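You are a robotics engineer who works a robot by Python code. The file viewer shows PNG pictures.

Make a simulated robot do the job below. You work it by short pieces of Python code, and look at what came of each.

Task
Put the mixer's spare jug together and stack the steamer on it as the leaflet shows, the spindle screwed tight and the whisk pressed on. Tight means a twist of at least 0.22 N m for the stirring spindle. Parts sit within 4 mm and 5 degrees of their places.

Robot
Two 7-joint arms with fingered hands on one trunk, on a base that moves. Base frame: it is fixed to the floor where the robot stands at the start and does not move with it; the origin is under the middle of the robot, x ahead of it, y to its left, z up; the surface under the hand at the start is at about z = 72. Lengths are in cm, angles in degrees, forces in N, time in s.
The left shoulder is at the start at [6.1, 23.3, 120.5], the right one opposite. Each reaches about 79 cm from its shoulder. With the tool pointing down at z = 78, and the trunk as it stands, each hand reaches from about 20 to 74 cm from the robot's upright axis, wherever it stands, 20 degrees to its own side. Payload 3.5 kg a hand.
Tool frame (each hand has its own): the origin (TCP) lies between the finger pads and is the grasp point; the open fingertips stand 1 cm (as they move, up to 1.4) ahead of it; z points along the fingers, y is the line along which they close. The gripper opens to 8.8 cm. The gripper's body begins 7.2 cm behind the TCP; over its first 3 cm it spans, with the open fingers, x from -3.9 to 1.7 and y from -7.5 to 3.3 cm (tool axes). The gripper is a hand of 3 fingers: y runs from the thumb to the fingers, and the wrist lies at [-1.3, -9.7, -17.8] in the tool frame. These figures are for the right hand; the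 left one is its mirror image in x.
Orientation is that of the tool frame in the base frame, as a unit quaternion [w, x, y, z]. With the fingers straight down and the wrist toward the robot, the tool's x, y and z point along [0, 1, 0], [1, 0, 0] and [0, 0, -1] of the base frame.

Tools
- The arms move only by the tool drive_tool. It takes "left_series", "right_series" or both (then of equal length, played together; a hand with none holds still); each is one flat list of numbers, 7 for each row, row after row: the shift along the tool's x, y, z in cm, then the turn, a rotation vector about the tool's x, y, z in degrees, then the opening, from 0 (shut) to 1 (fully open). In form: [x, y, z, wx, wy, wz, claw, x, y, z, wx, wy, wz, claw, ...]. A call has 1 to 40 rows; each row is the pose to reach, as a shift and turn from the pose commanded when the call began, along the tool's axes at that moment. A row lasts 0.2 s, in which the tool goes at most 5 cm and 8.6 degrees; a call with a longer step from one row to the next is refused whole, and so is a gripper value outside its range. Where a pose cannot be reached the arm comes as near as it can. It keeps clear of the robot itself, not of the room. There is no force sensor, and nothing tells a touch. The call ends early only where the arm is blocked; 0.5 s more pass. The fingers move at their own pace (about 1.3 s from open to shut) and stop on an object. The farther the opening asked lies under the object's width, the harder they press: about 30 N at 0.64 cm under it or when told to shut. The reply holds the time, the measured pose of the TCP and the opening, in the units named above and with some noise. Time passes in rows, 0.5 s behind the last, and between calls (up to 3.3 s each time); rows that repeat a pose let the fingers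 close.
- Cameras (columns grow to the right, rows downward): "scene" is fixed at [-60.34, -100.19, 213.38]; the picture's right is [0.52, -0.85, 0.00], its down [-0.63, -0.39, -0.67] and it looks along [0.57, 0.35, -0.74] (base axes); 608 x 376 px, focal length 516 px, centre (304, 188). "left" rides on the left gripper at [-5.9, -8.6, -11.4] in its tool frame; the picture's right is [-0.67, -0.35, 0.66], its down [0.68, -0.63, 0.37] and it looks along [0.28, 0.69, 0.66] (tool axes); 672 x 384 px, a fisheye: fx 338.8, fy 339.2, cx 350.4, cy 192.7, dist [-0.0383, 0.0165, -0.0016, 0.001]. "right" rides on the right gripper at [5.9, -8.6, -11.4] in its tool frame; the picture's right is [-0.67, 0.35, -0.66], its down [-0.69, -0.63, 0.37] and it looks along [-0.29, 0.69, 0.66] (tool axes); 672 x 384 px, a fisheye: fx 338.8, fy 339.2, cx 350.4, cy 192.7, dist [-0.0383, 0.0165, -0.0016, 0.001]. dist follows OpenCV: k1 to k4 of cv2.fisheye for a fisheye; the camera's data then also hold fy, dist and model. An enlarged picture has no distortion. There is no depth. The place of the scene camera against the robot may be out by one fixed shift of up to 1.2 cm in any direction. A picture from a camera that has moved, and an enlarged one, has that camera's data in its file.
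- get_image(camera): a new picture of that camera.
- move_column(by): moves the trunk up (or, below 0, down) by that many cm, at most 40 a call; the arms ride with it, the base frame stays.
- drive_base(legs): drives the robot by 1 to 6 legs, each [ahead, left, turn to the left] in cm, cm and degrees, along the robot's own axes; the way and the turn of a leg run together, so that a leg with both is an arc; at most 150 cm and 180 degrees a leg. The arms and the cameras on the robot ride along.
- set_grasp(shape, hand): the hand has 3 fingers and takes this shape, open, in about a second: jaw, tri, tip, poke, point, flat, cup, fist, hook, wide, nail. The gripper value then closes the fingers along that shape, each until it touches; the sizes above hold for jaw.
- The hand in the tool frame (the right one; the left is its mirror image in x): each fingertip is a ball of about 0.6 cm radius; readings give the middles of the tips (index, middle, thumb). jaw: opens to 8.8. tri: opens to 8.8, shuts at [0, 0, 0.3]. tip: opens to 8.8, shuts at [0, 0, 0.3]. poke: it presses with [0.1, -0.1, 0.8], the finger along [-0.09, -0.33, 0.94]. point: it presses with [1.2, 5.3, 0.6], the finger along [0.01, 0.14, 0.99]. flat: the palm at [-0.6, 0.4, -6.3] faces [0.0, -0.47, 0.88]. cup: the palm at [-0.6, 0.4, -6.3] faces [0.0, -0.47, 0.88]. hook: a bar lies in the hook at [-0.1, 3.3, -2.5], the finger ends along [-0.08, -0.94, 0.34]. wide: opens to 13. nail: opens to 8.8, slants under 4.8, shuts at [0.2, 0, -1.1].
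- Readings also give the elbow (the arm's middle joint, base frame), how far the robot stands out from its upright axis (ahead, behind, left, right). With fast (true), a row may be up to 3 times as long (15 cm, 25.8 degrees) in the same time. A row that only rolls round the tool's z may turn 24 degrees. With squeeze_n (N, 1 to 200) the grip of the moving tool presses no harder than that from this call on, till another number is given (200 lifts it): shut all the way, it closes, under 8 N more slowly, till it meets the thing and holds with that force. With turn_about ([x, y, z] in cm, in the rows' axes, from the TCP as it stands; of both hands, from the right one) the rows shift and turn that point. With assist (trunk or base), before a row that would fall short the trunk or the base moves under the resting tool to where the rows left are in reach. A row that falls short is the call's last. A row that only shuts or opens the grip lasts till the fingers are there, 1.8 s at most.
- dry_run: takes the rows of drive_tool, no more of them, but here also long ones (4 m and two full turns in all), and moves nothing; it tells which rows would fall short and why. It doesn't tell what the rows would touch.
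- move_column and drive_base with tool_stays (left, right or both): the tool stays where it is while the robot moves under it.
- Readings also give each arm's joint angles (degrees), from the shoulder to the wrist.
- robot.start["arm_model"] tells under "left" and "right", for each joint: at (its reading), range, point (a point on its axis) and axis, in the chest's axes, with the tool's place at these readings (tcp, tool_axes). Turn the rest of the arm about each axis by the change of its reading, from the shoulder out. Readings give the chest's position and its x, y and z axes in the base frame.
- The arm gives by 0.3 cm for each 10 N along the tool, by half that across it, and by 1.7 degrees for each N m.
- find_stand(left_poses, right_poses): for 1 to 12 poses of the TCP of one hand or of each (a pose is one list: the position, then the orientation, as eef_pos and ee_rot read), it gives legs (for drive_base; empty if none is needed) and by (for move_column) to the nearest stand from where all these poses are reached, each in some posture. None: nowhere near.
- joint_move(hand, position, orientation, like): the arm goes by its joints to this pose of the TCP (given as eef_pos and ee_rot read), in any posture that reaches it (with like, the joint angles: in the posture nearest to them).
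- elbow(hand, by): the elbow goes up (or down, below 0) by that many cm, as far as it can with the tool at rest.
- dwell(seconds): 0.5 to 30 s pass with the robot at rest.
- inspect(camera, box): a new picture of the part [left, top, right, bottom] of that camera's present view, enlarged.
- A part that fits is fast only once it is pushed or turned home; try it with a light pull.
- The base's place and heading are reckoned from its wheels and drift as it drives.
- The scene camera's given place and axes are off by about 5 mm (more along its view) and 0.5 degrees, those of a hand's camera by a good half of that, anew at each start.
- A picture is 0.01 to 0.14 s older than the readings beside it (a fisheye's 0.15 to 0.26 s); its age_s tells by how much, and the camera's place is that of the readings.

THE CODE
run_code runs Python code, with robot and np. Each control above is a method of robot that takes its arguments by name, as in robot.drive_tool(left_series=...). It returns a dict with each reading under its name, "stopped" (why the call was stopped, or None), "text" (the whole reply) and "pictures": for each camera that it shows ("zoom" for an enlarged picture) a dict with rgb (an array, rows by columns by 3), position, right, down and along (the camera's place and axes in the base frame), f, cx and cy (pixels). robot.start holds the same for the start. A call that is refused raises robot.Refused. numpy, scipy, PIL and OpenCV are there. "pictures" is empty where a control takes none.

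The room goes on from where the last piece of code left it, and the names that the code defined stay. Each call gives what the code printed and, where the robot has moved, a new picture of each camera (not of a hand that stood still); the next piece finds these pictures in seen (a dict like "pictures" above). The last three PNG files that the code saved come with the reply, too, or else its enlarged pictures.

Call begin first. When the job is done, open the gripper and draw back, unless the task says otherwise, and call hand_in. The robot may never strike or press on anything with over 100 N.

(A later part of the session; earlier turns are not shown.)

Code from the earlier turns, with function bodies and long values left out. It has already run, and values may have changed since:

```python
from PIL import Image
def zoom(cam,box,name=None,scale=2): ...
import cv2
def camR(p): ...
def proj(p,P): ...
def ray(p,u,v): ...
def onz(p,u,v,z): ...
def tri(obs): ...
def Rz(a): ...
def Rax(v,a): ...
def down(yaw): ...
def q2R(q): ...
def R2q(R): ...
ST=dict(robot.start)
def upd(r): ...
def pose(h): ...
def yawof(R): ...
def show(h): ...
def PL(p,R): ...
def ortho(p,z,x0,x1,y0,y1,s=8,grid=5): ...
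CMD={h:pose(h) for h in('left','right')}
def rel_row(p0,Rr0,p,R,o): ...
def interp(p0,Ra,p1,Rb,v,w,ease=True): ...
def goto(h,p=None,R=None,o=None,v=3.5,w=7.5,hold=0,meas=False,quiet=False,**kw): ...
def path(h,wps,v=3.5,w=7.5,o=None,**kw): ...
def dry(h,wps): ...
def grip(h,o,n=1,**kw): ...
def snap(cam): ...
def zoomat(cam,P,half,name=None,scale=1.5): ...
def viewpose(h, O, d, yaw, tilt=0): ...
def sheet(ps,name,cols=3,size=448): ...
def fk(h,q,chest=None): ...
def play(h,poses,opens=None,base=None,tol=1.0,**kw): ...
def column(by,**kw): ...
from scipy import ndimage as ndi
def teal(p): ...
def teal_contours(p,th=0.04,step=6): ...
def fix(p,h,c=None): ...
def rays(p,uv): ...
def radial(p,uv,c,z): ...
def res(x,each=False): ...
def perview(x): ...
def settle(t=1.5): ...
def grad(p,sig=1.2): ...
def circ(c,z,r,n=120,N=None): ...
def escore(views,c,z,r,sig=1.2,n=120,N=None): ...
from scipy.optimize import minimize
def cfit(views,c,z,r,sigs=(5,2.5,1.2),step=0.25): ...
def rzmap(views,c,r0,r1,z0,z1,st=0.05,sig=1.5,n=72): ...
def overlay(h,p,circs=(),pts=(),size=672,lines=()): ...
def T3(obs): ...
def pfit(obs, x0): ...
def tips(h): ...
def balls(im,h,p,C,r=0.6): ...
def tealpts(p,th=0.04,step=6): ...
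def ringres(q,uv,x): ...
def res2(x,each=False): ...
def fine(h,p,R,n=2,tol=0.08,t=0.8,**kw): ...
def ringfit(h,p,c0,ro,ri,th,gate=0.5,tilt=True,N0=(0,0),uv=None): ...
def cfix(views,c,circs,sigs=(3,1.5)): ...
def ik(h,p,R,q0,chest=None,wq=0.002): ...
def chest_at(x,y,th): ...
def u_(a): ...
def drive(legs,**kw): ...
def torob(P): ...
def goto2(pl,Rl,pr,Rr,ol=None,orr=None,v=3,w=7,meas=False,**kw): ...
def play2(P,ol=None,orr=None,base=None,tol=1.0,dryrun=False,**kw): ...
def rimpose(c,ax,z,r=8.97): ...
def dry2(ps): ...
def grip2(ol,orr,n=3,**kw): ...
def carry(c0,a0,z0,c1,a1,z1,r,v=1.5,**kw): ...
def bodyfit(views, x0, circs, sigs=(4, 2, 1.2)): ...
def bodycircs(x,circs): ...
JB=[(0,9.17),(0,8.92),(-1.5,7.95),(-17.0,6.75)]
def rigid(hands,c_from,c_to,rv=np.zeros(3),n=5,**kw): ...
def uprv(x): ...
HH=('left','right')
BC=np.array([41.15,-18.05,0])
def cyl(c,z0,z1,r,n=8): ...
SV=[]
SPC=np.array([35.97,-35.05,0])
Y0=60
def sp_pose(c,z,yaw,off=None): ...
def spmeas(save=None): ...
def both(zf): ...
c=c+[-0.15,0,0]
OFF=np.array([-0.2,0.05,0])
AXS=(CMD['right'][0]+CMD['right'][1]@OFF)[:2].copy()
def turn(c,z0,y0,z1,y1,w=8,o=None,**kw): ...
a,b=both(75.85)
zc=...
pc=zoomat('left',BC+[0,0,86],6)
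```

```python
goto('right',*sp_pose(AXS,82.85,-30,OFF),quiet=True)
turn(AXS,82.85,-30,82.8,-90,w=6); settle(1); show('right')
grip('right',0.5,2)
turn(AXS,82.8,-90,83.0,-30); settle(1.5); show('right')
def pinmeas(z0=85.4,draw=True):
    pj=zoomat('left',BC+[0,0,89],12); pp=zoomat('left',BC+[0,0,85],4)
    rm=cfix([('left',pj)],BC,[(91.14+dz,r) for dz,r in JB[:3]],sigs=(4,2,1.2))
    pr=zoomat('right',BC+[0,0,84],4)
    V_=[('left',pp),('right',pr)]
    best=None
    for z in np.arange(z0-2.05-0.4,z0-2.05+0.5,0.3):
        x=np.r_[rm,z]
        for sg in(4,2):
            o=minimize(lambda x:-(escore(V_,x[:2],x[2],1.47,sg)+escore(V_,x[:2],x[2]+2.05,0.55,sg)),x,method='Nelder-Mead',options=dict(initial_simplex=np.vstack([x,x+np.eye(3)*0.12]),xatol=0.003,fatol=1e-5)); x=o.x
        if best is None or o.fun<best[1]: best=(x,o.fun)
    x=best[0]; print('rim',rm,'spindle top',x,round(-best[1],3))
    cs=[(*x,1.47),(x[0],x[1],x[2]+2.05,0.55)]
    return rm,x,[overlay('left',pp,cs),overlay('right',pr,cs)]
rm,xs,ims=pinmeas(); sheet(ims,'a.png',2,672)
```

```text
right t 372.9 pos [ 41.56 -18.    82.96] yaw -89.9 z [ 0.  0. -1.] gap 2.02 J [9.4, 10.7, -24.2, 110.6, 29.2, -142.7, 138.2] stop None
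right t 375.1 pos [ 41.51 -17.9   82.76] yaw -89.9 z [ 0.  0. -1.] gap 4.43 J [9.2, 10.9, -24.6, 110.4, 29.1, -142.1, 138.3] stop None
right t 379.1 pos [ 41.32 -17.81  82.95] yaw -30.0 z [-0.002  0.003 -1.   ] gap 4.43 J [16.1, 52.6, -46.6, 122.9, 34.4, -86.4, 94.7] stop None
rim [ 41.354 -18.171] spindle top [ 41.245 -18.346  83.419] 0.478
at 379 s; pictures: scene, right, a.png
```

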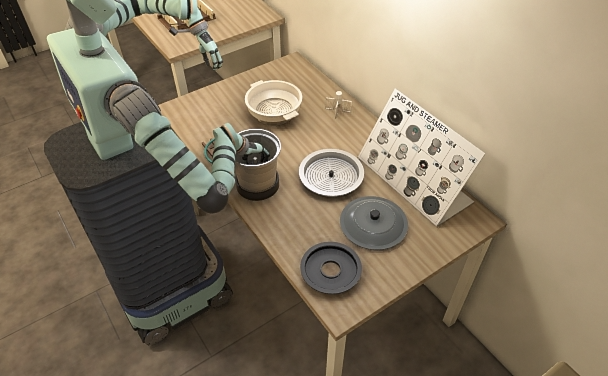

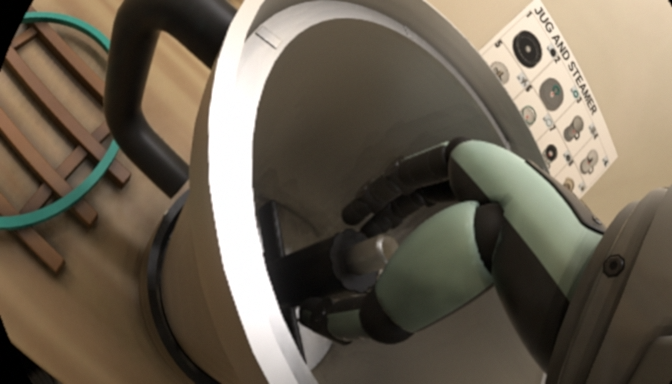

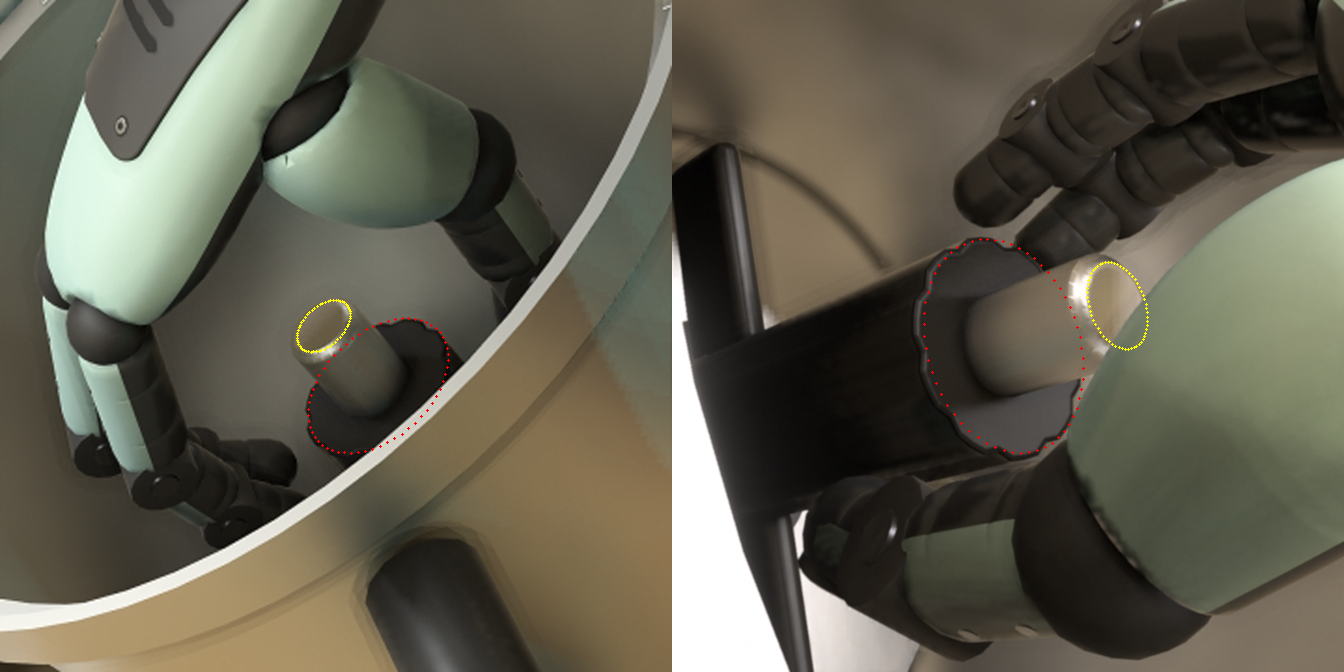

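```python
AXS=np.array([41.28,-18.18])
HP=BC+11.5*u_(66)+[0,0,87.5]
def handle_pic():
    return zoom('left',HBOX)
pl_=snap('left'); u,v=proj(pl_,HP)[0]; HBOX=[int(u-45),int(v-45),int(u+45),int(v+45)]
H0=handle_pic()
def gray(p): return cv2.GaussianBlur(np.log(p['rgb'].astype(np.float32).mean(-1)+10),(0,0),2)
def handle_shift(ref=None):
    ref=H0 if ref is None else ref
    p=handle_pic(); a=gray(ref); b=gray(p)
    m=cv2.matchTemplate(b,a[216:456,216:456],cv2.TM_CCOEFF_NORMED); _,mx,_,loc=cv2.minMaxLoc(m)
    P0=onz(fix(ref,'left'),336,336,HP[2]); P1=onz(fix(p,'left'),loc[0]+120,loc[1]+120,HP[2])
    return float((P1-P0)@u_(156)),round(mx,2),p
TOTAL=60
def stroke(y0=70,y1=-80,step=30,z=82.85,sq=20,lim=0.6):
    global TOTAL
    yc=round(yawof(CMD['right'][1]))
    turn(AXS,CMD['right'][0][2],yc,z,y0,o=0.5); settle(0.5)
    play('right',[CMD['right']]*1,[0.36]); play('right',[CMD['right']]*4,[0.12]*4,squeeze_n=sq)
    s0,_,_=handle_shift(); y=y0; print('gripped',pose('right')[0],ST['right_finger_gap'],'handle %.2f'%s0); ok=True
    while y>y1:
        yn=max(y1,y-step); turn(AXS,z-0.1,y,z-0.1,yn,w=7.5); TOTAL+=y-yn; y=yn
        s_,mx,p=handle_shift(); pt,Rt=pose('right'); ft=np.array(ST['right_fingertips'])
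        print(' yaw',y,'err %.1f'%(yawof(Rt)-y),'dp',pt-CMD['right'][0],'tipx',ft[:,0],'handle %.2f'%s_,mx,'total',TOTAL)
        if abs(s_-s0)>lim: ok=False; print('HANDLE MOVED'); break
    return ok
def release_measure(z=83.0):
    global AXS
    play('right',[CMD['right']]*2,[0.5]*2)
    turn(AXS,CMD['right'][0][2],round(yawof(CMD['right'][1])),z,-30); settle(1.2)
    return pinmeas()
ok=stroke()
rm,xs,ims=release_measure(); sheet(ims+[H0,handle_pic()],'a.png',2,500)
```

```text
gripped [ 41.02 -18.07  82.75] 1.88 handle -0.00
 yaw 40 err 0.3 dp [-0.093 -0.021  0.14 ] tipx [ 0.68 -0.92  0.01] handle -0.04 1.0 total 90
 yaw 10 err 0.1 dp [-0.126 -0.078  0.12 ] tipx [ 0.68 -0.92  0.07] handle -0.01 1.0 total 120
 yaw -20 err 0.0 dp [-0.061  0.025 -0.01 ] tipx [ 0.64 -0.92  0.07] handle -0.02 1.0 total 150
 yaw -50 err 0.2 dp [-0.111  0.033 -0.02 ] tipx [ 0.47 -0.91  0.2 ] handle -0.02 1.0 total 180
 yaw -80 err 0.2 dp [0.052 0.086 0.02 ] tipx [ 0.47 -1.06 -0.02] handle -0.01 1.0 total 210
rim [ 41.416 -18.041] spindle top [ 41.279 -18.326  83.103] 0.468
at 398 s; pictures: scene, a.png
```

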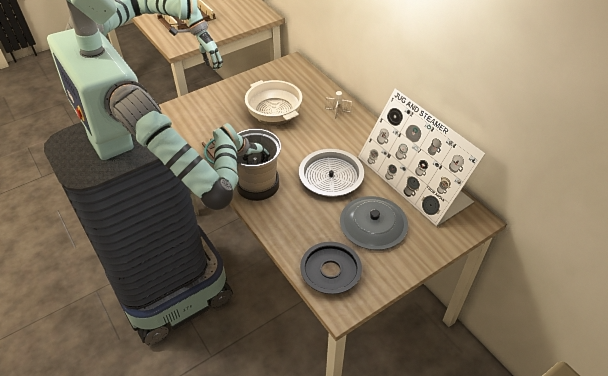

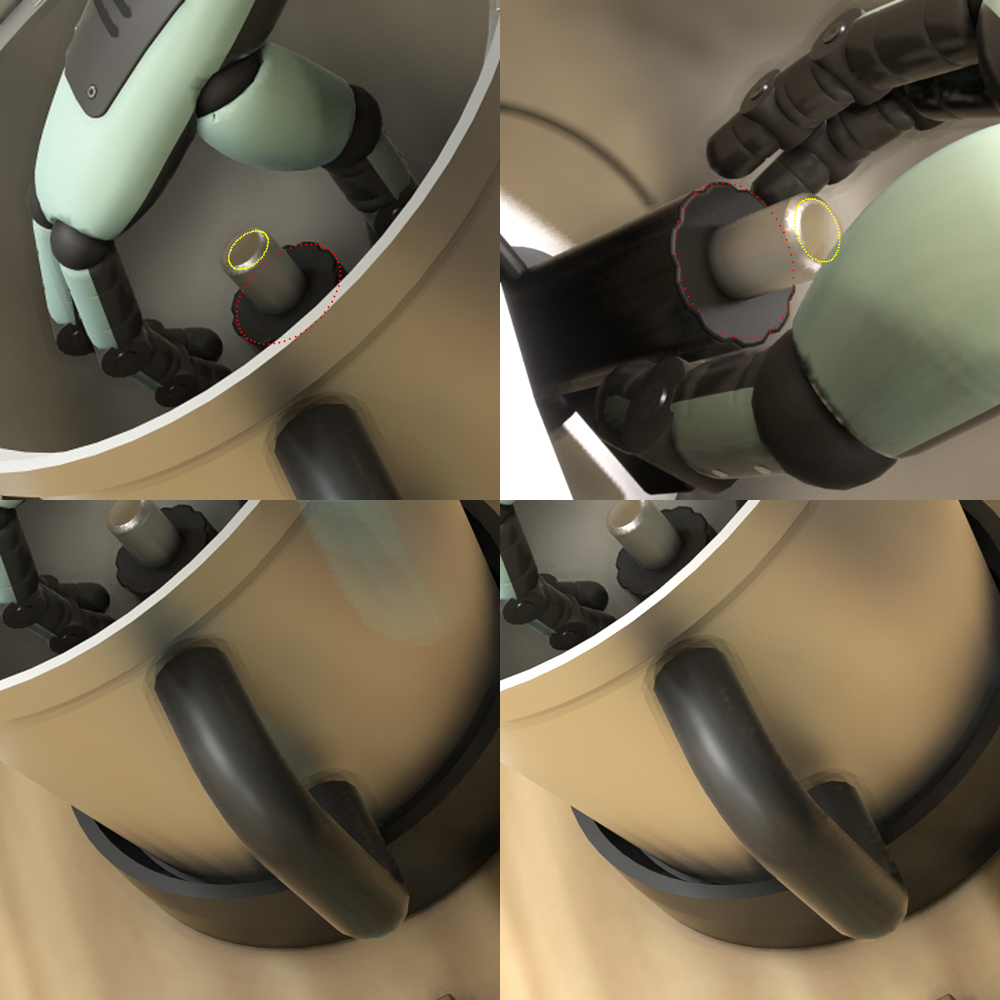

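```python
def stroke(y0=70,y1=-80,step=15,z=82.6,sq=20,lim=0.6,press=0.15):
    global TOTAL,PICS
    PICS=[]
    yc=round(yawof(CMD['right'][1]))
    turn(AXS,CMD['right'][0][2],yc,z,y0,o=0.5); settle(0.5)
    play('right',[CMD['right']]*1,[0.36]); play('right',[CMD['right']]*4,[0.12]*4,squeeze_n=sq)
    s0,_,_=handle_shift(); y=y0; print('gripped',pose('right')[0],ST['right_finger_gap'],'handle %.2f'%s0); ok=True
    PICS.append(zoom('right',[230,190,410,370]))
    while y>y1:
        yn=max(y1,y-step); turn(AXS,z-press,y,z-press,yn,w=7.5); TOTAL+=y-yn; y=yn
        s_,mx,p=handle_shift(); pt,Rt=pose('right'); ft=np.array(ST['right_fingertips'])
        PICS.append(zoom('right',[230,190,410,370]))
        print(' yaw',y,'err %.1f'%(yawof(Rt)-y),'dp',pt-CMD['right'][0],'tipx',ft[:,0],'handle %.2f'%s_,mx,'total',TOTAL)
        if abs(s_-s0)>lim: ok=False; print('HANDLE MOVED'); break
    return ok
def bright(p,g=0.55):
    return Image.fromarray((255*(p['rgb']/255.)**g).astype(np.uint8))
ok=stroke()
sheet([bright(p) for p in PICS],'a.png',4,336)
```

```text
gripped [ 41.04 -18.28  82.67] 2.32 handle -0.04
 yaw 55 err 0.2 dp [-0.127  0.006  0.18 ] tipx [ 0.53 -0.93 -0.04] handle -0.03 1.0 total 225
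 yaw 40 err 0.2 dp [-0.143 -0.021  0.15 ] tipx [ 0.52 -0.99 -0.04] handle -0.01 1.0 total 240
 yaw 25 err 0.2 dp [-0.07 -0.09  0.  ] tipx [ 0.53 -0.99 -0.04] handle -0.03 1.0 total 255
 yaw 10 err 0.1 dp [-0.066 -0.138 -0.02 ] tipx [ 0.53 -0.87  0.06] handle -0.06 1.0 total 270
 yaw -5 err 0.2 dp [-0.038 -0.094  0.14 ] tipx [ 0.62 -0.98 -0.1 ] handle -0.06 1.0 total 285
 yaw -20 err 0.2 dp [ 0.039 -0.045 -0.06 ] tipx [ 0.45 -0.98  0.09] handle -0.08 1.0 total 300
 yaw -35 err 0.3 dp [-0.124  0.067  0.01 ] tipx [ 0.45 -0.98  0.06] handle -0.09 1.0 total 315
 yaw -50 err -0.1 dp [-0.071 -0.037 -0.01 ] tipx [ 0.45 -0.92 -0.11] handle -0.11 1.0 total 330
 yaw -65 err -0.2 dp [0.01 0.02 0.02] tipx [ 0.45 -0.92  0.02] handle -0.11 1.0 total 345
 yaw -80 err 0.2 dp [-0.028  0.026  0.01 ] tipx [ 0.45 -0.92  0.06] handle -0.12 1.0 total 360
at 415 s; pictures: scene, right, a.png
```

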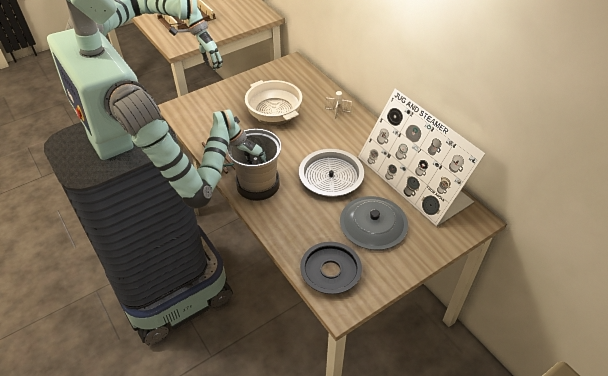

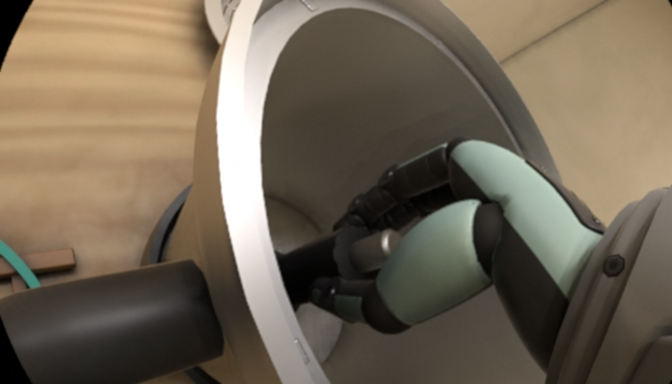

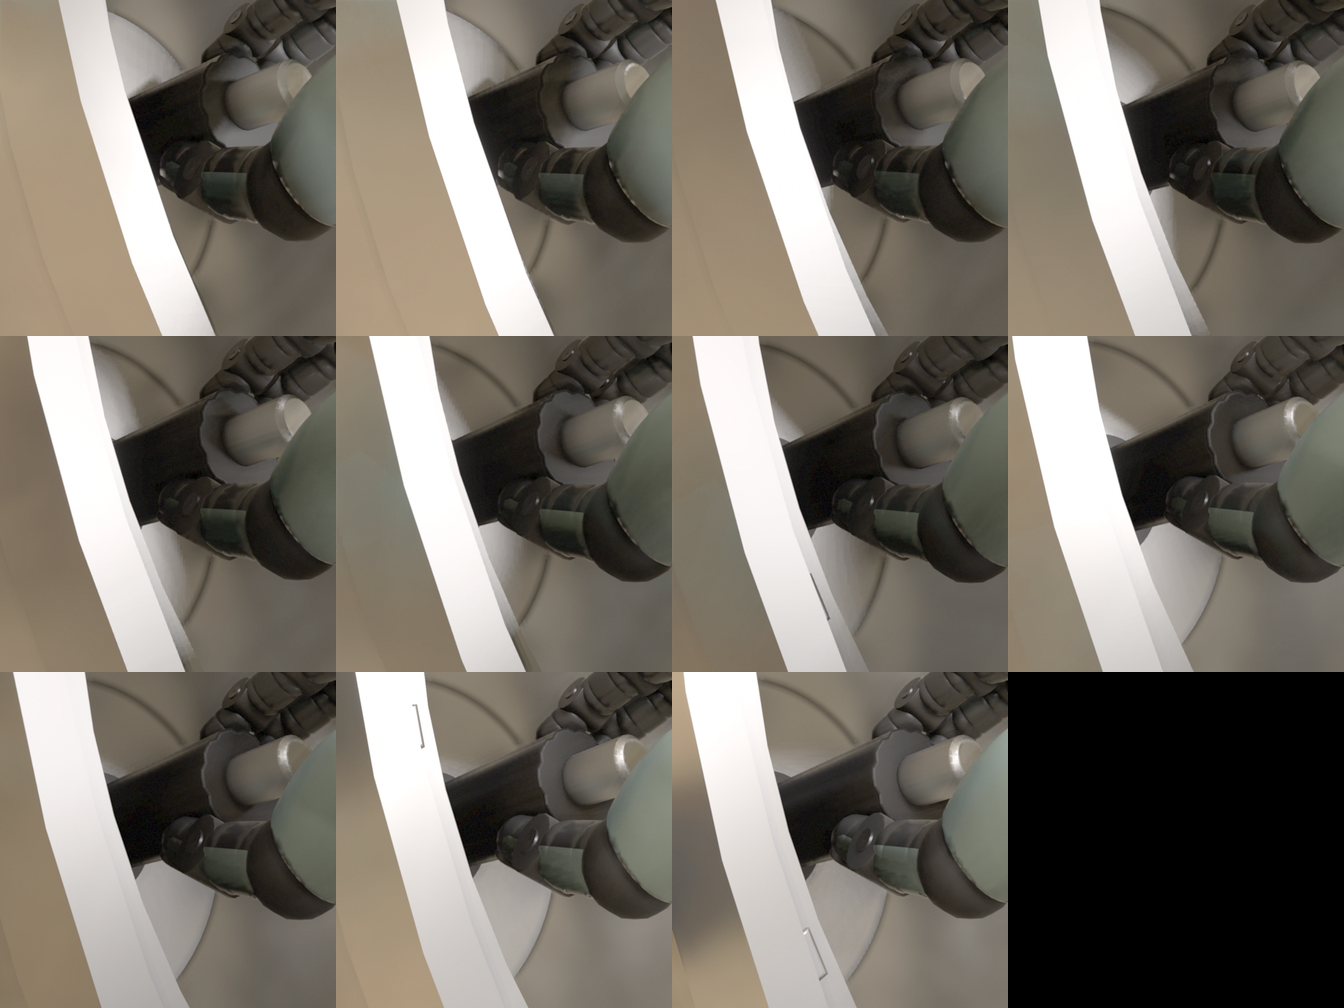

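```python
rm,xs,ims=release_measure()
def blade_dir(view,c,z):
    h,p=view; q=fix(p,h); g=cv2.GaussianBlur(p['rgb'].astype(np.float32).mean(-1),(0,0),1.5)
    A=np.arange(0,180,0.5); sc_=[]
    for a in A:
        r=np.r_[np.linspace(2.8,5,10),-np.linspace(2.8,5,10)]
        P=np.vstack([np.array([c[0],c[1],z+dz])+np.outer(r,u_(a)) for dz in(-0.7,-0.35,0,0.35,0.7)])
        uv=proj(q,P).astype(np.float32)
        sc_.append(np.log(cv2.remap(g,uv[None,:,0],uv[None,:,1],cv2.INTER_LINEAR)+10).mean())
    return A[np.argmin(ndi.gaussian_filter1d(sc_,3,mode='wrap'))]
print('blade at pick',[blade_dir(v,SPC,73.6) for v in SV])
def lookin(yaw=-30):
    goto('right',*sp_pose(AXS,94,yaw,OFF),v=2.5,quiet=True)
    R=down(yaw); pp=np.r_[AXS,99]+R@[-3,4.5,0]
    goto('right',pp,R,v=2.5,quiet=True); settle(1.5)
    v=('right',zoomat('right',np.r_[AXS,78],8)); a=blade_dir(v,AXS,76.3); print('blade',a)
    return v,a
v,a=lookin()
sheet([overlay(*v,lines=[np.r_[AXS,77.1]+np.outer([-5.5,5.5],u_(a))]),ims[0]],'a.png',2,672)
```

```text
rim [ 41.399 -18.327] spindle top [ 41.329 -18.272  83.488] 0.514
blade at pick [107.0, 108.5]
blade 82.0
at 426 s; pictures: scene, right, a.png
```

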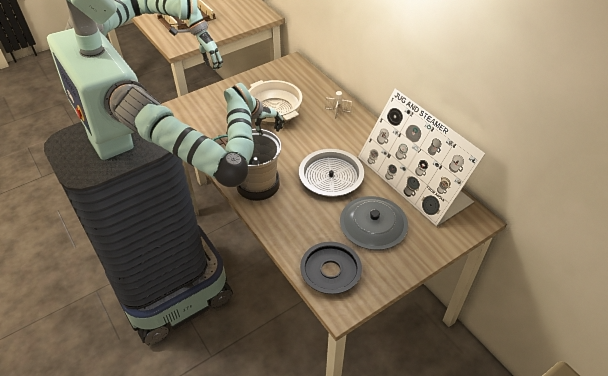

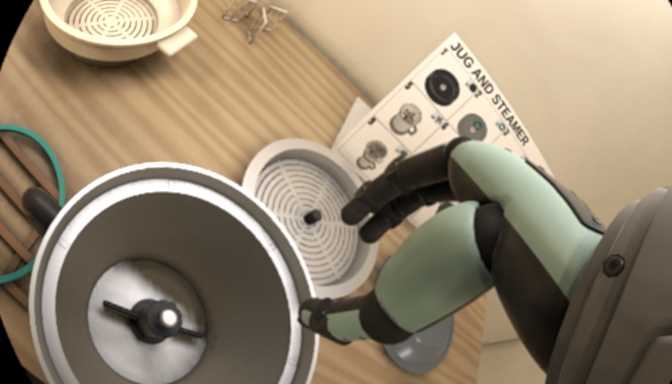

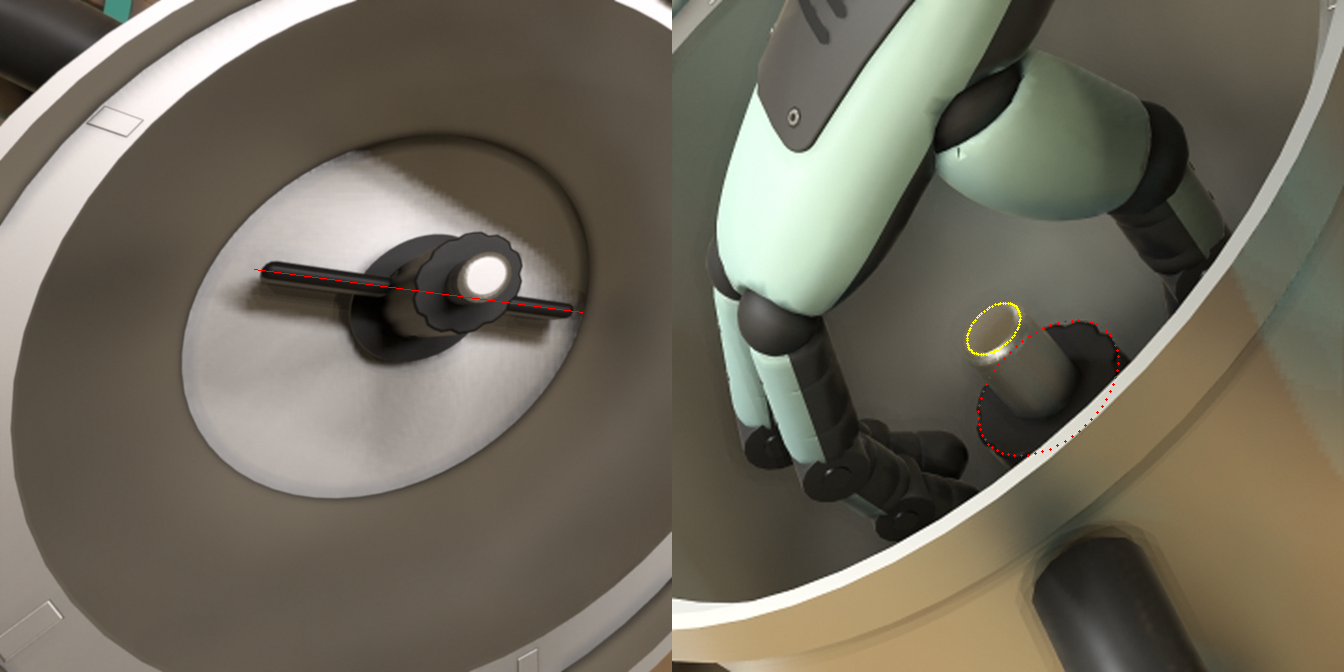

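```python
PBOX=None
def pin_pic():
    global PBOX
    if PBOX is None:
        u,v=proj(snap('left'),np.r_[AXS,85])[0]; PBOX=[int(u-30),int(v-30),int(u+30),int(v+30)]
    return zoom('left',PBOX)
PINS=[pin_pic()]; BL=[a]
def cycle(sq=20,step=30,y0=70,y1=-80,z=82.7,press=0.15):
    goto('right',*sp_pose(AXS,94,20,OFF),v=2.5,quiet=True,o=0.5); goto('right',*sp_pose(AXS,z,20,OFF),v=2,quiet=True)
    t0=TOTAL; ok=stroke(y0,y1,step,z=z,sq=sq,press=press); done=TOTAL-t0
    play('right',[CMD['right']]*2,[0.5]*2)
    turn(AXS,CMD['right'][0][2],round(yawof(CMD['right'][1])),z+0.3,-30)
    v,a=lookin(); PINS.append(pin_pic())
    lag=(a-(BL[-1]-done)+90)%180-90; BL.append(a); print('turned hand',done,'blade lag',lag)
    return ok,lag,v
for i in range(3):
    ok,lag,v=cycle()
    if not ok or abs(lag)>8: break
sheet(PINS+[v[1]],'a.png',3,448)
```

```text
gripped [ 41.   -18.12  82.67] 2.23 handle -0.06
 yaw 40 err 0.2 dp [-0.113  0.079  0.05 ] tipx [ 0.53 -0.97  0.02] handle -0.07 1.0 total 390
 yaw 10 err 0.3 dp [0.004 0.122 0.2  ] tipx [ 0.53 -0.97  0.02] handle -0.07 1.0 total 420
 yaw -20 err -0.2 dp [0.179 0.005 0.   ] tipx [ 0.41 -0.98  0.1 ] handle -0.06 1.0 total 450
 yaw -50 err -0.1 dp [-0.001  0.033 -0.06 ] tipx [ 0.63 -0.98  0.  ] handle -0.05 1.0 total 480
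 yaw -80 err 0.1 dp [ 0.042 -0.004 -0.05 ] tipx [ 0.5  -0.98  0.07] handle -0.12 1.0 total 510
blade 116.0
turned hand 150 blade lag 4.0
gripped [ 40.96 -18.11  82.72] 1.96 handle -0.04
 yaw 40 err 0.2 dp [-0.033  0.089  0.16 ] tipx [ 0.48 -0.88 -0.03] handle -0.04 1.0 total 540
 yaw 10 err -0.0 dp [0.014 0.062 0.11 ] tipx [ 0.48 -0.87 -0.03] handle 0.05 1.0 total 570
 yaw -20 err 0.0 dp [0.029 0.115 0.01 ] tipx [ 0.49 -0.87 -0.03] handle 0.05 1.0 total 600
 yaw -50 err 0.2 dp [-0.071  0.103  0.08 ] tipx [ 0.49 -0.96  0.03] handle -0.12 1.0 total 630
 yaw -80 err 0.3 dp [0.022 0.056 0.01 ] tipx [ 0.49 -1.11  0.03] handle -0.10 1.0 total 660
blade 142.0
turned hand 150 blade lag -4.0
gripped [ 40.85 -18.01  82.55] 2.06 handle -0.18
 yaw 40 err 0.2 dp [-0.023  0.149  0.1  ] tipx [ 0.4  -1.08 -0.05] handle -0.20 1.0 total 690
 yaw 10 err 0.1 dp [0.004 0.112 0.02 ] tipx [ 0.4  -1.08 -0.05] handle -0.23 1.0 total 720
 yaw -20 err -0.0 dp [-0.031  0.295  0.01 ] tipx [ 0.4  -1.08 -0.08] handle -0.22 1.0 total 750
 yaw -50 err 0.1 dp [-0.061  0.053  0.   ] tipx [ 0.41 -1.08  0.01] handle -0.17 1.0 total 780
 yaw -80 err 0.3 dp [0.022 0.176 0.09 ] tipx [ 0.55 -1.08  0.01] handle -0.17 1.0 total 810
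blade 171.5
turned hand 150 blade lag -0.5
at 506 s; pictures: scene, a.png
```

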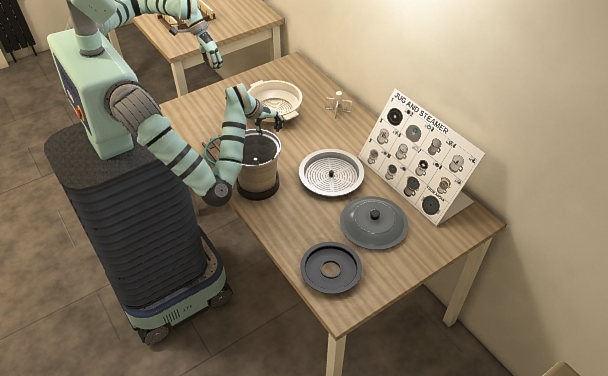

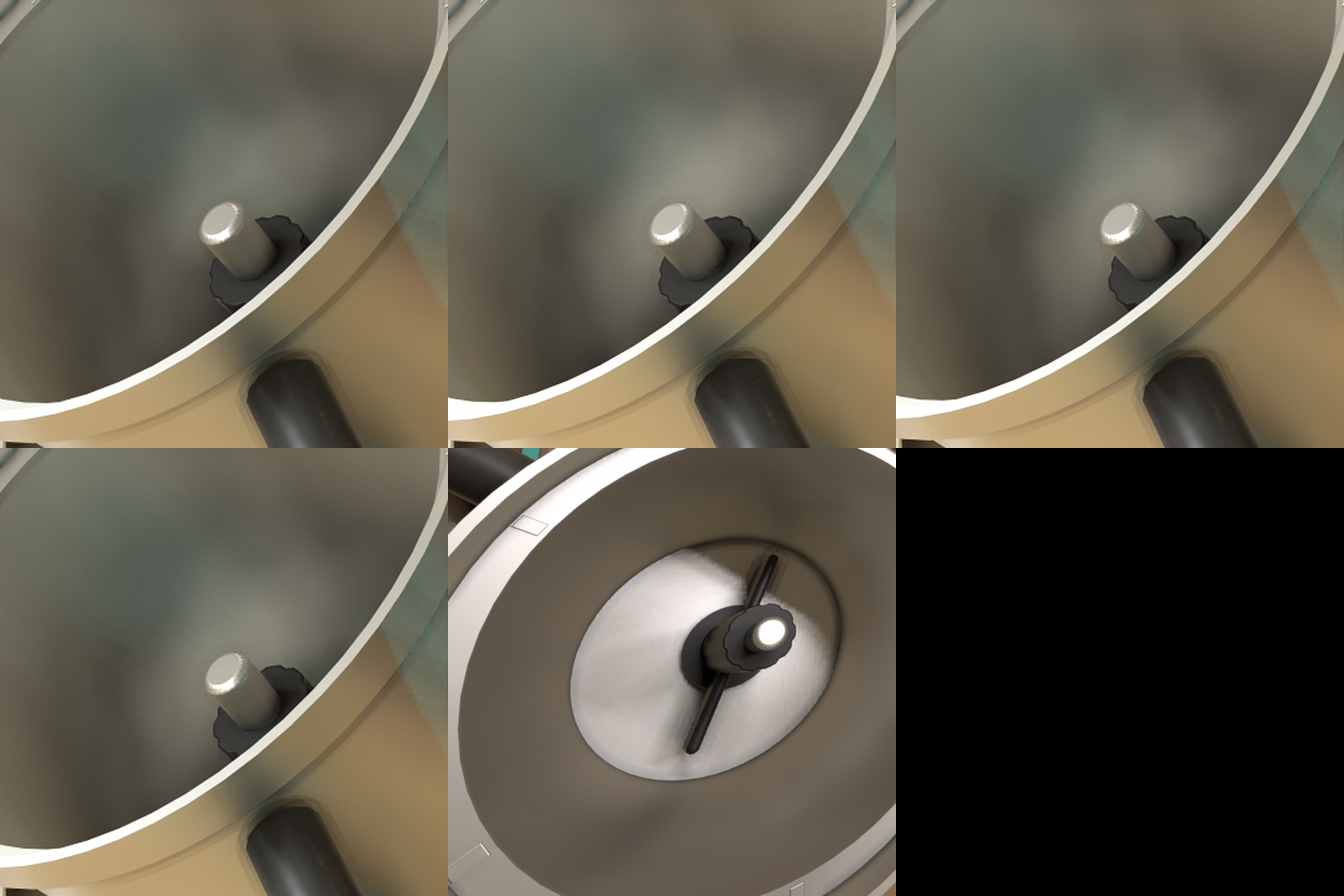

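```python
def tmatch(a,b,cx,cy,hw):
    A=gray(a); B=gray(b); m=cv2.matchTemplate(B[cy-hw-40:cy+hw+40,cx-hw-40:cx+hw+40],A[cy-hw:cy+hw,cx-hw:cx+hw],cv2.TM_CCOEFF_NORMED)
    _,mx,_,l=cv2.minMaxLoc(m); return np.array(l)-40
def pinrel(p): return tmatch(PINS[0],p,336,336,45),tmatch(PINS[0],p,420,540,60)
print([pinrel(p) for p in PINS])
for i in range(3):
    ok,lag,v=cycle(); print(pinrel(PINS[-1]))
    if not ok or abs(lag)>8: break
sheet([PINS[0],PINS[-1],v[1]],'a.png',3,448)
```

```text
[(array([0, 0]), array([0, 0])), (array([1, 1]), array([ 0, -1])), (array([5, 0]), array([ 0, -3])), (array([6, 3]), array([-1, -1]))]
gripped [ 41.08 -18.14  82.69] 2.2 handle -0.20
 yaw 40 err 0.2 dp [0.007 0.159 0.03 ] tipx [ 0.45 -0.97  0.03] handle -0.21 1.0 total 840
 yaw 10 err 0.3 dp [-0.106  0.112 -0.01 ] tipx [ 0.45 -0.97  0.03] handle -0.20 1.0 total 870
 yaw -20 err 0.2 dp [-0.031 -0.015  0.03 ] tipx [ 0.45 -0.97  0.03] handle -0.21 1.0 total 900
 yaw -50 err 0.1 dp [-0.071  0.223  0.08 ] tipx [ 0.45 -1.03  0.03] handle -0.18 1.0 total 930
 yaw -80 err 0.2 dp [0.012 0.176 0.05 ] tipx [ 0.45 -1.03  0.03] handle -0.14 1.0 total 960
blade 19.5
turned hand 150 blade lag -2.0
(array([8, 5]), array([-1, -1]))
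gripped [ 41.13 -18.1   82.75] 2.09 handle -0.04
 yaw 40 err 0.3 dp [0.027 0.059 0.07 ] tipx [ 0.45 -1.   -0.23] handle -0.03 1.0 total 990
 yaw 10 err 0.2 dp [0.004 0.022 0.09 ] tipx [ 0.5  -1.   -0.08] handle -0.09 1.0 total 1020
 yaw -20 err 0.2 dp [-0.041  0.075  0.05 ] tipx [ 0.5 -1.  -0.1] handle -0.08 1.0 total 1050
 yaw -50 err 0.1 dp [-0.021  0.063 -0.02 ] tipx [ 0.5 -1.  -0.1] handle -0.05 1.0 total 1080
 yaw -80 err 0.3 dp [-0.128  0.156  0.03 ] tipx [ 0.66 -1.    0.02] handle -0.34 1.0 total 1110
blade 55.0
turned hand 150 blade lag 5.5
(array([13, 12]), array([-2,  9]))
gripped [ 41.03 -18.01  82.65] 2.26 handle -0.22
 yaw 40 err 0.3 dp [-0.123  0.109  0.03 ] tipx [ 0.58 -0.9  -0.34] handle -0.49 0.99 total 1140
 yaw 10 err 0.6 dp [0.074 0.212 0.01 ] tipx [ 0.61 -0.92  0.13] handle -2.38 0.62 total 1170
HANDLE MOVED
blade 13.0
turned hand 60 blade lag 18.0
(array([-3, 11]), array([-40,  40]))
at 579 s; pictures: scene, a.png
```

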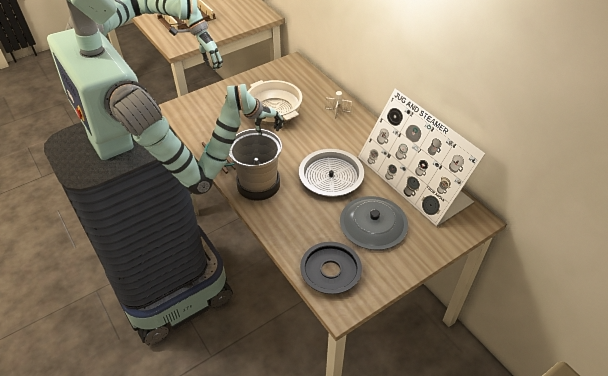

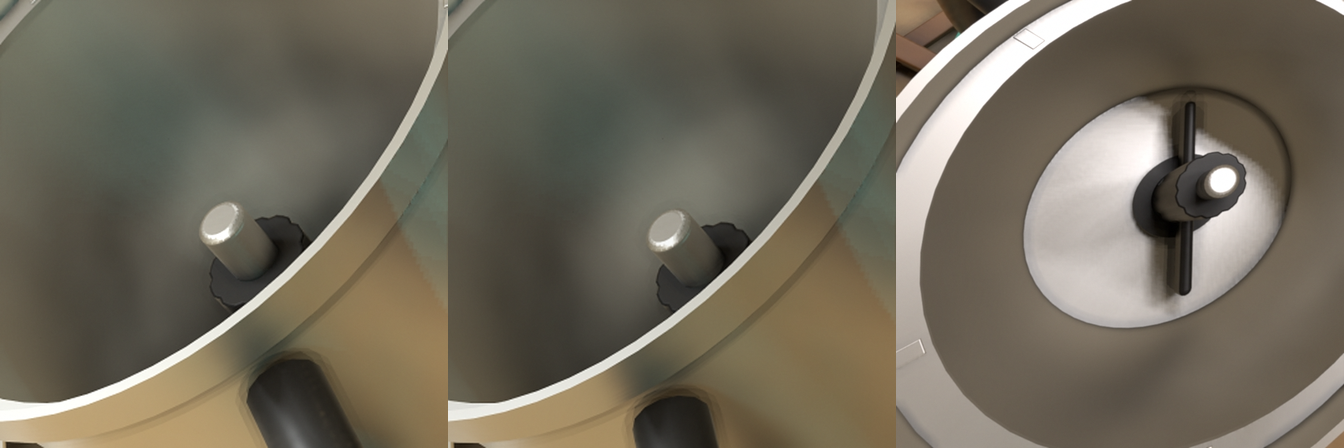

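```python
JN=[(h,zoomat(h,BC+[0,0,88],13)) for h in HH]
x,e=bodyfit(JN,[41.3,-18.2,91.14,0,0],JB[:3]); print(x,e)
for v_ in JN: print(cfix([v_],x,[(91.14+dz,r) for dz,r in JB[:3]]))
BC=np.array([x[0],x[1],0]); 
sheet([overlay(*v_,bodycircs(x,JB)[:3]) for v_ in JN]+[ortho(fix(JN[0][1],'left'),87.4,38,54,-14,2,s=40,grid=1)],'a.png',2,672)
AL=78
GL=BC+9.05*u_(AL)
dry('left',[(GL+[0,0,100],AL+180),(GL+[0,0,90.8],AL+180)])
```

```text
[ 41.464 -18.173  91.279  -0.015  -0.011] 1.10474136629627
[ 41.589 -18.268]
[ 41.441 -18.096]
every row is in reach
left fingertips at the last pose, as now bent (base frame): [[42.3, -11.1, 90.5], [43.6, -11.4, 90.5], [43.6, -7.4, 90.5]]
at 579 s; pictures: scene, a.png
```

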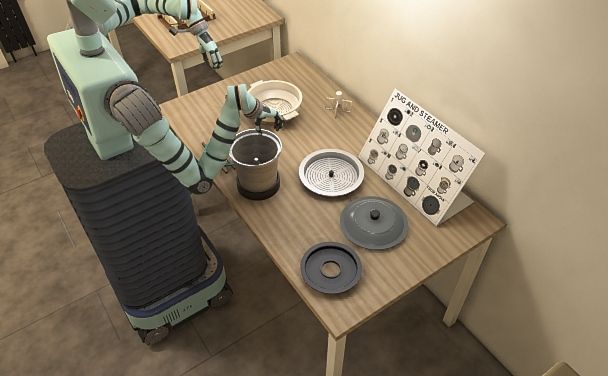

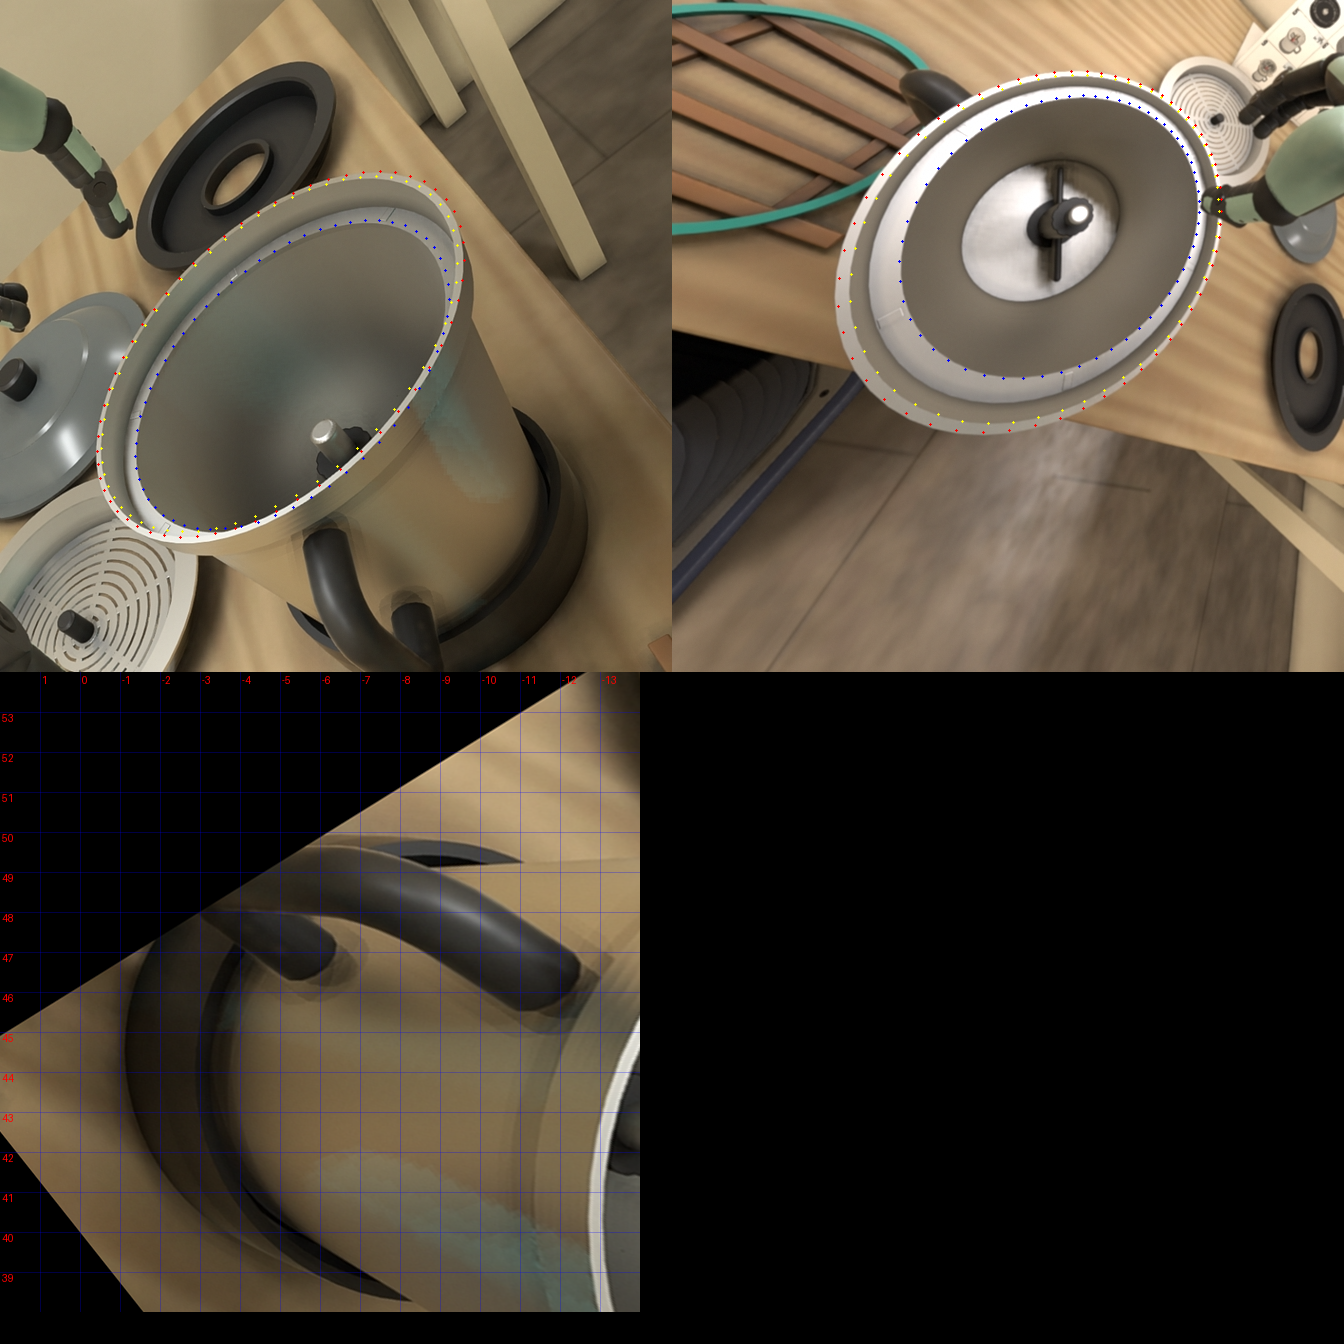

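```python
AXS=np.array([41.35,-18.2])
goto('right',*sp_pose(AXS,94,20,OFF),v=2.5,quiet=True,o=0.5); goto('right',*sp_pose(AXS,82.6,20,OFF),v=2,quiet=True); turn(AXS,82.6,20,82.5,60)
goto('left',GL+[0,0,100],AL+180,meas=True,o=0.35); goto('left',GL+[0,0,93],AL+180,meas=True,v=2); settle(1)
goto('left',GL+[0,0,90.8],AL+180,meas=True,v=0.8); settle(0.5)
grip('left',0.12,1,squeeze_n=25); grip('left',0,4,squeeze_n=25)
goto('left',GL+[0,0,90.35],AL+180,v=0.3); settle(0.5); show('left')
play('right',[CMD['right']],[0.36]); grip('right',0.1,4,squeeze_n=30); settle(0.5); show('right')
PICS=[zoom('right',[290,200,410,320])]; HL=[zoom('left',[380,150,560,330])]
y=60
for i in range(5):
    turn(AXS,82.5,y,82.5,y-8,w=4); y-=8; settle(0.5)
    pt,Rt=pose('right'); ft=np.array(ST['right_fingertips'])
    PICS.append(zoom('right',[290,200,410,320])); HL.append(zoom('left',[380,150,560,330]))
    print(' yaw',y,'err %.2f'%(yawof(Rt)-y),'dp',pt-CMD['right'][0],'tipx',ft[:,0],ST['right_finger_gap'],'left dp',pose('left')[0]-CMD['left'][0])
sheet([bright(p) for p in PICS]+[HL[0],HL[3],HL[-1]],'a.png',3,448)
```

```text
left t 587.6 pos [43.05 -9.19 99.84] yaw -102.3 z [ 0.     0.004 -1.   ] gap 2.92 J [70.9, 17.8, -63.9, 101.6, 82.5, -77.1, 36.9] stop None
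left t 589.1 pos [43.54 -9.27 93.02] yaw -101.7 z [ 0.004 -0.    -1.   ] gap 2.92 J [63.4, 15.9, -67.7, 96.7, 73.5, -70.2, 30.6] stop None
left t 591.4 pos [43.24 -9.55 90.86] yaw -102.2 z [ 0.004 -0.    -1.   ] gap 2.92 J [61.3, 14.7, -69.0, 94.4, 71.2, -67.8, 28.1] stop None
left t 593.2 pos [43.26 -9.51 90.87] yaw -102.2 z [ 0.004 -0.    -1.   ] gap 0.99 J [61.3, 14.7, -69.0, 94.5, 71.2, -67.8, 28.2] stop None
left t 595.0 pos [43.31 -9.54 90.84] yaw -102.3 z [ 0.002 -0.002 -1.   ] gap 0.0 J [61.2, 14.8, -68.9, 94.3, 71.2, -67.4, 27.7] stop None
left t 596.0 pos [43.24 -9.48 90.76] yaw -102.3 z [-0.001 -0.006 -1.   ] gap 0.0 J [61.1, 14.7, -68.9, 93.9, 71.3, -67.1, 27.3] stop None
left t 596.5 pos [43.25 -9.48 90.76] yaw -102.3 z [-0.001 -0.006 -1.   ] gap 0.0 J [61.1, 14.7, -68.9, 93.9, 71.3, -67.1, 27.3] stop None
right t 599.8 pos [ 41.04 -18.19  82.44] yaw 60.2 z [ 0.003 -0.003 -1.   ] gap 1.86 J [10.4, 24.1, -2.1, 99.4, 98.0, -113.5, -33.0] stop None
right t 600.3 pos [ 41.06 -18.2   82.44] yaw 60.2 z [ 0.004 -0.001 -1.   ] gap 1.83 J [10.5, 24.1, -2.1, 99.3, 98.2, -113.6, -33.0] stop None
 yaw 52 err 0.19 dp [0.138 0.456 0.1  ] tipx [ 0.27 -0.91  1.01] 0.76 left dp [-0.105 -0.359  0.32 ]
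 yaw 44 err 0.72 dp [0.095 0.671 0.09 ] tipx [ 0.53 -1.08 -0.08] 0.8 left dp [-0.095 -0.409  0.32 ]
 yaw 36 err 0.77 dp [0.128 0.818 0.07 ] tipx [ 0.53 -1.2   0.02] 0.92 left dp [-0.125 -0.489  0.34 ]
 yaw 28 err 0.41 dp [0.048 0.457 0.07 ] tipx [ 0.53 -0.91 -0.04] 1.06 left dp [ 0.055 -0.409  0.35 ]
 yaw 20 err 0.36 dp [0.155 0.689 0.2  ] tipx [ 0.53 -0.86 -0.08] 0.77 left dp [ 0.055 -0.429  0.36 ]
at 610 s; pictures: scene, right, left, a.png
```

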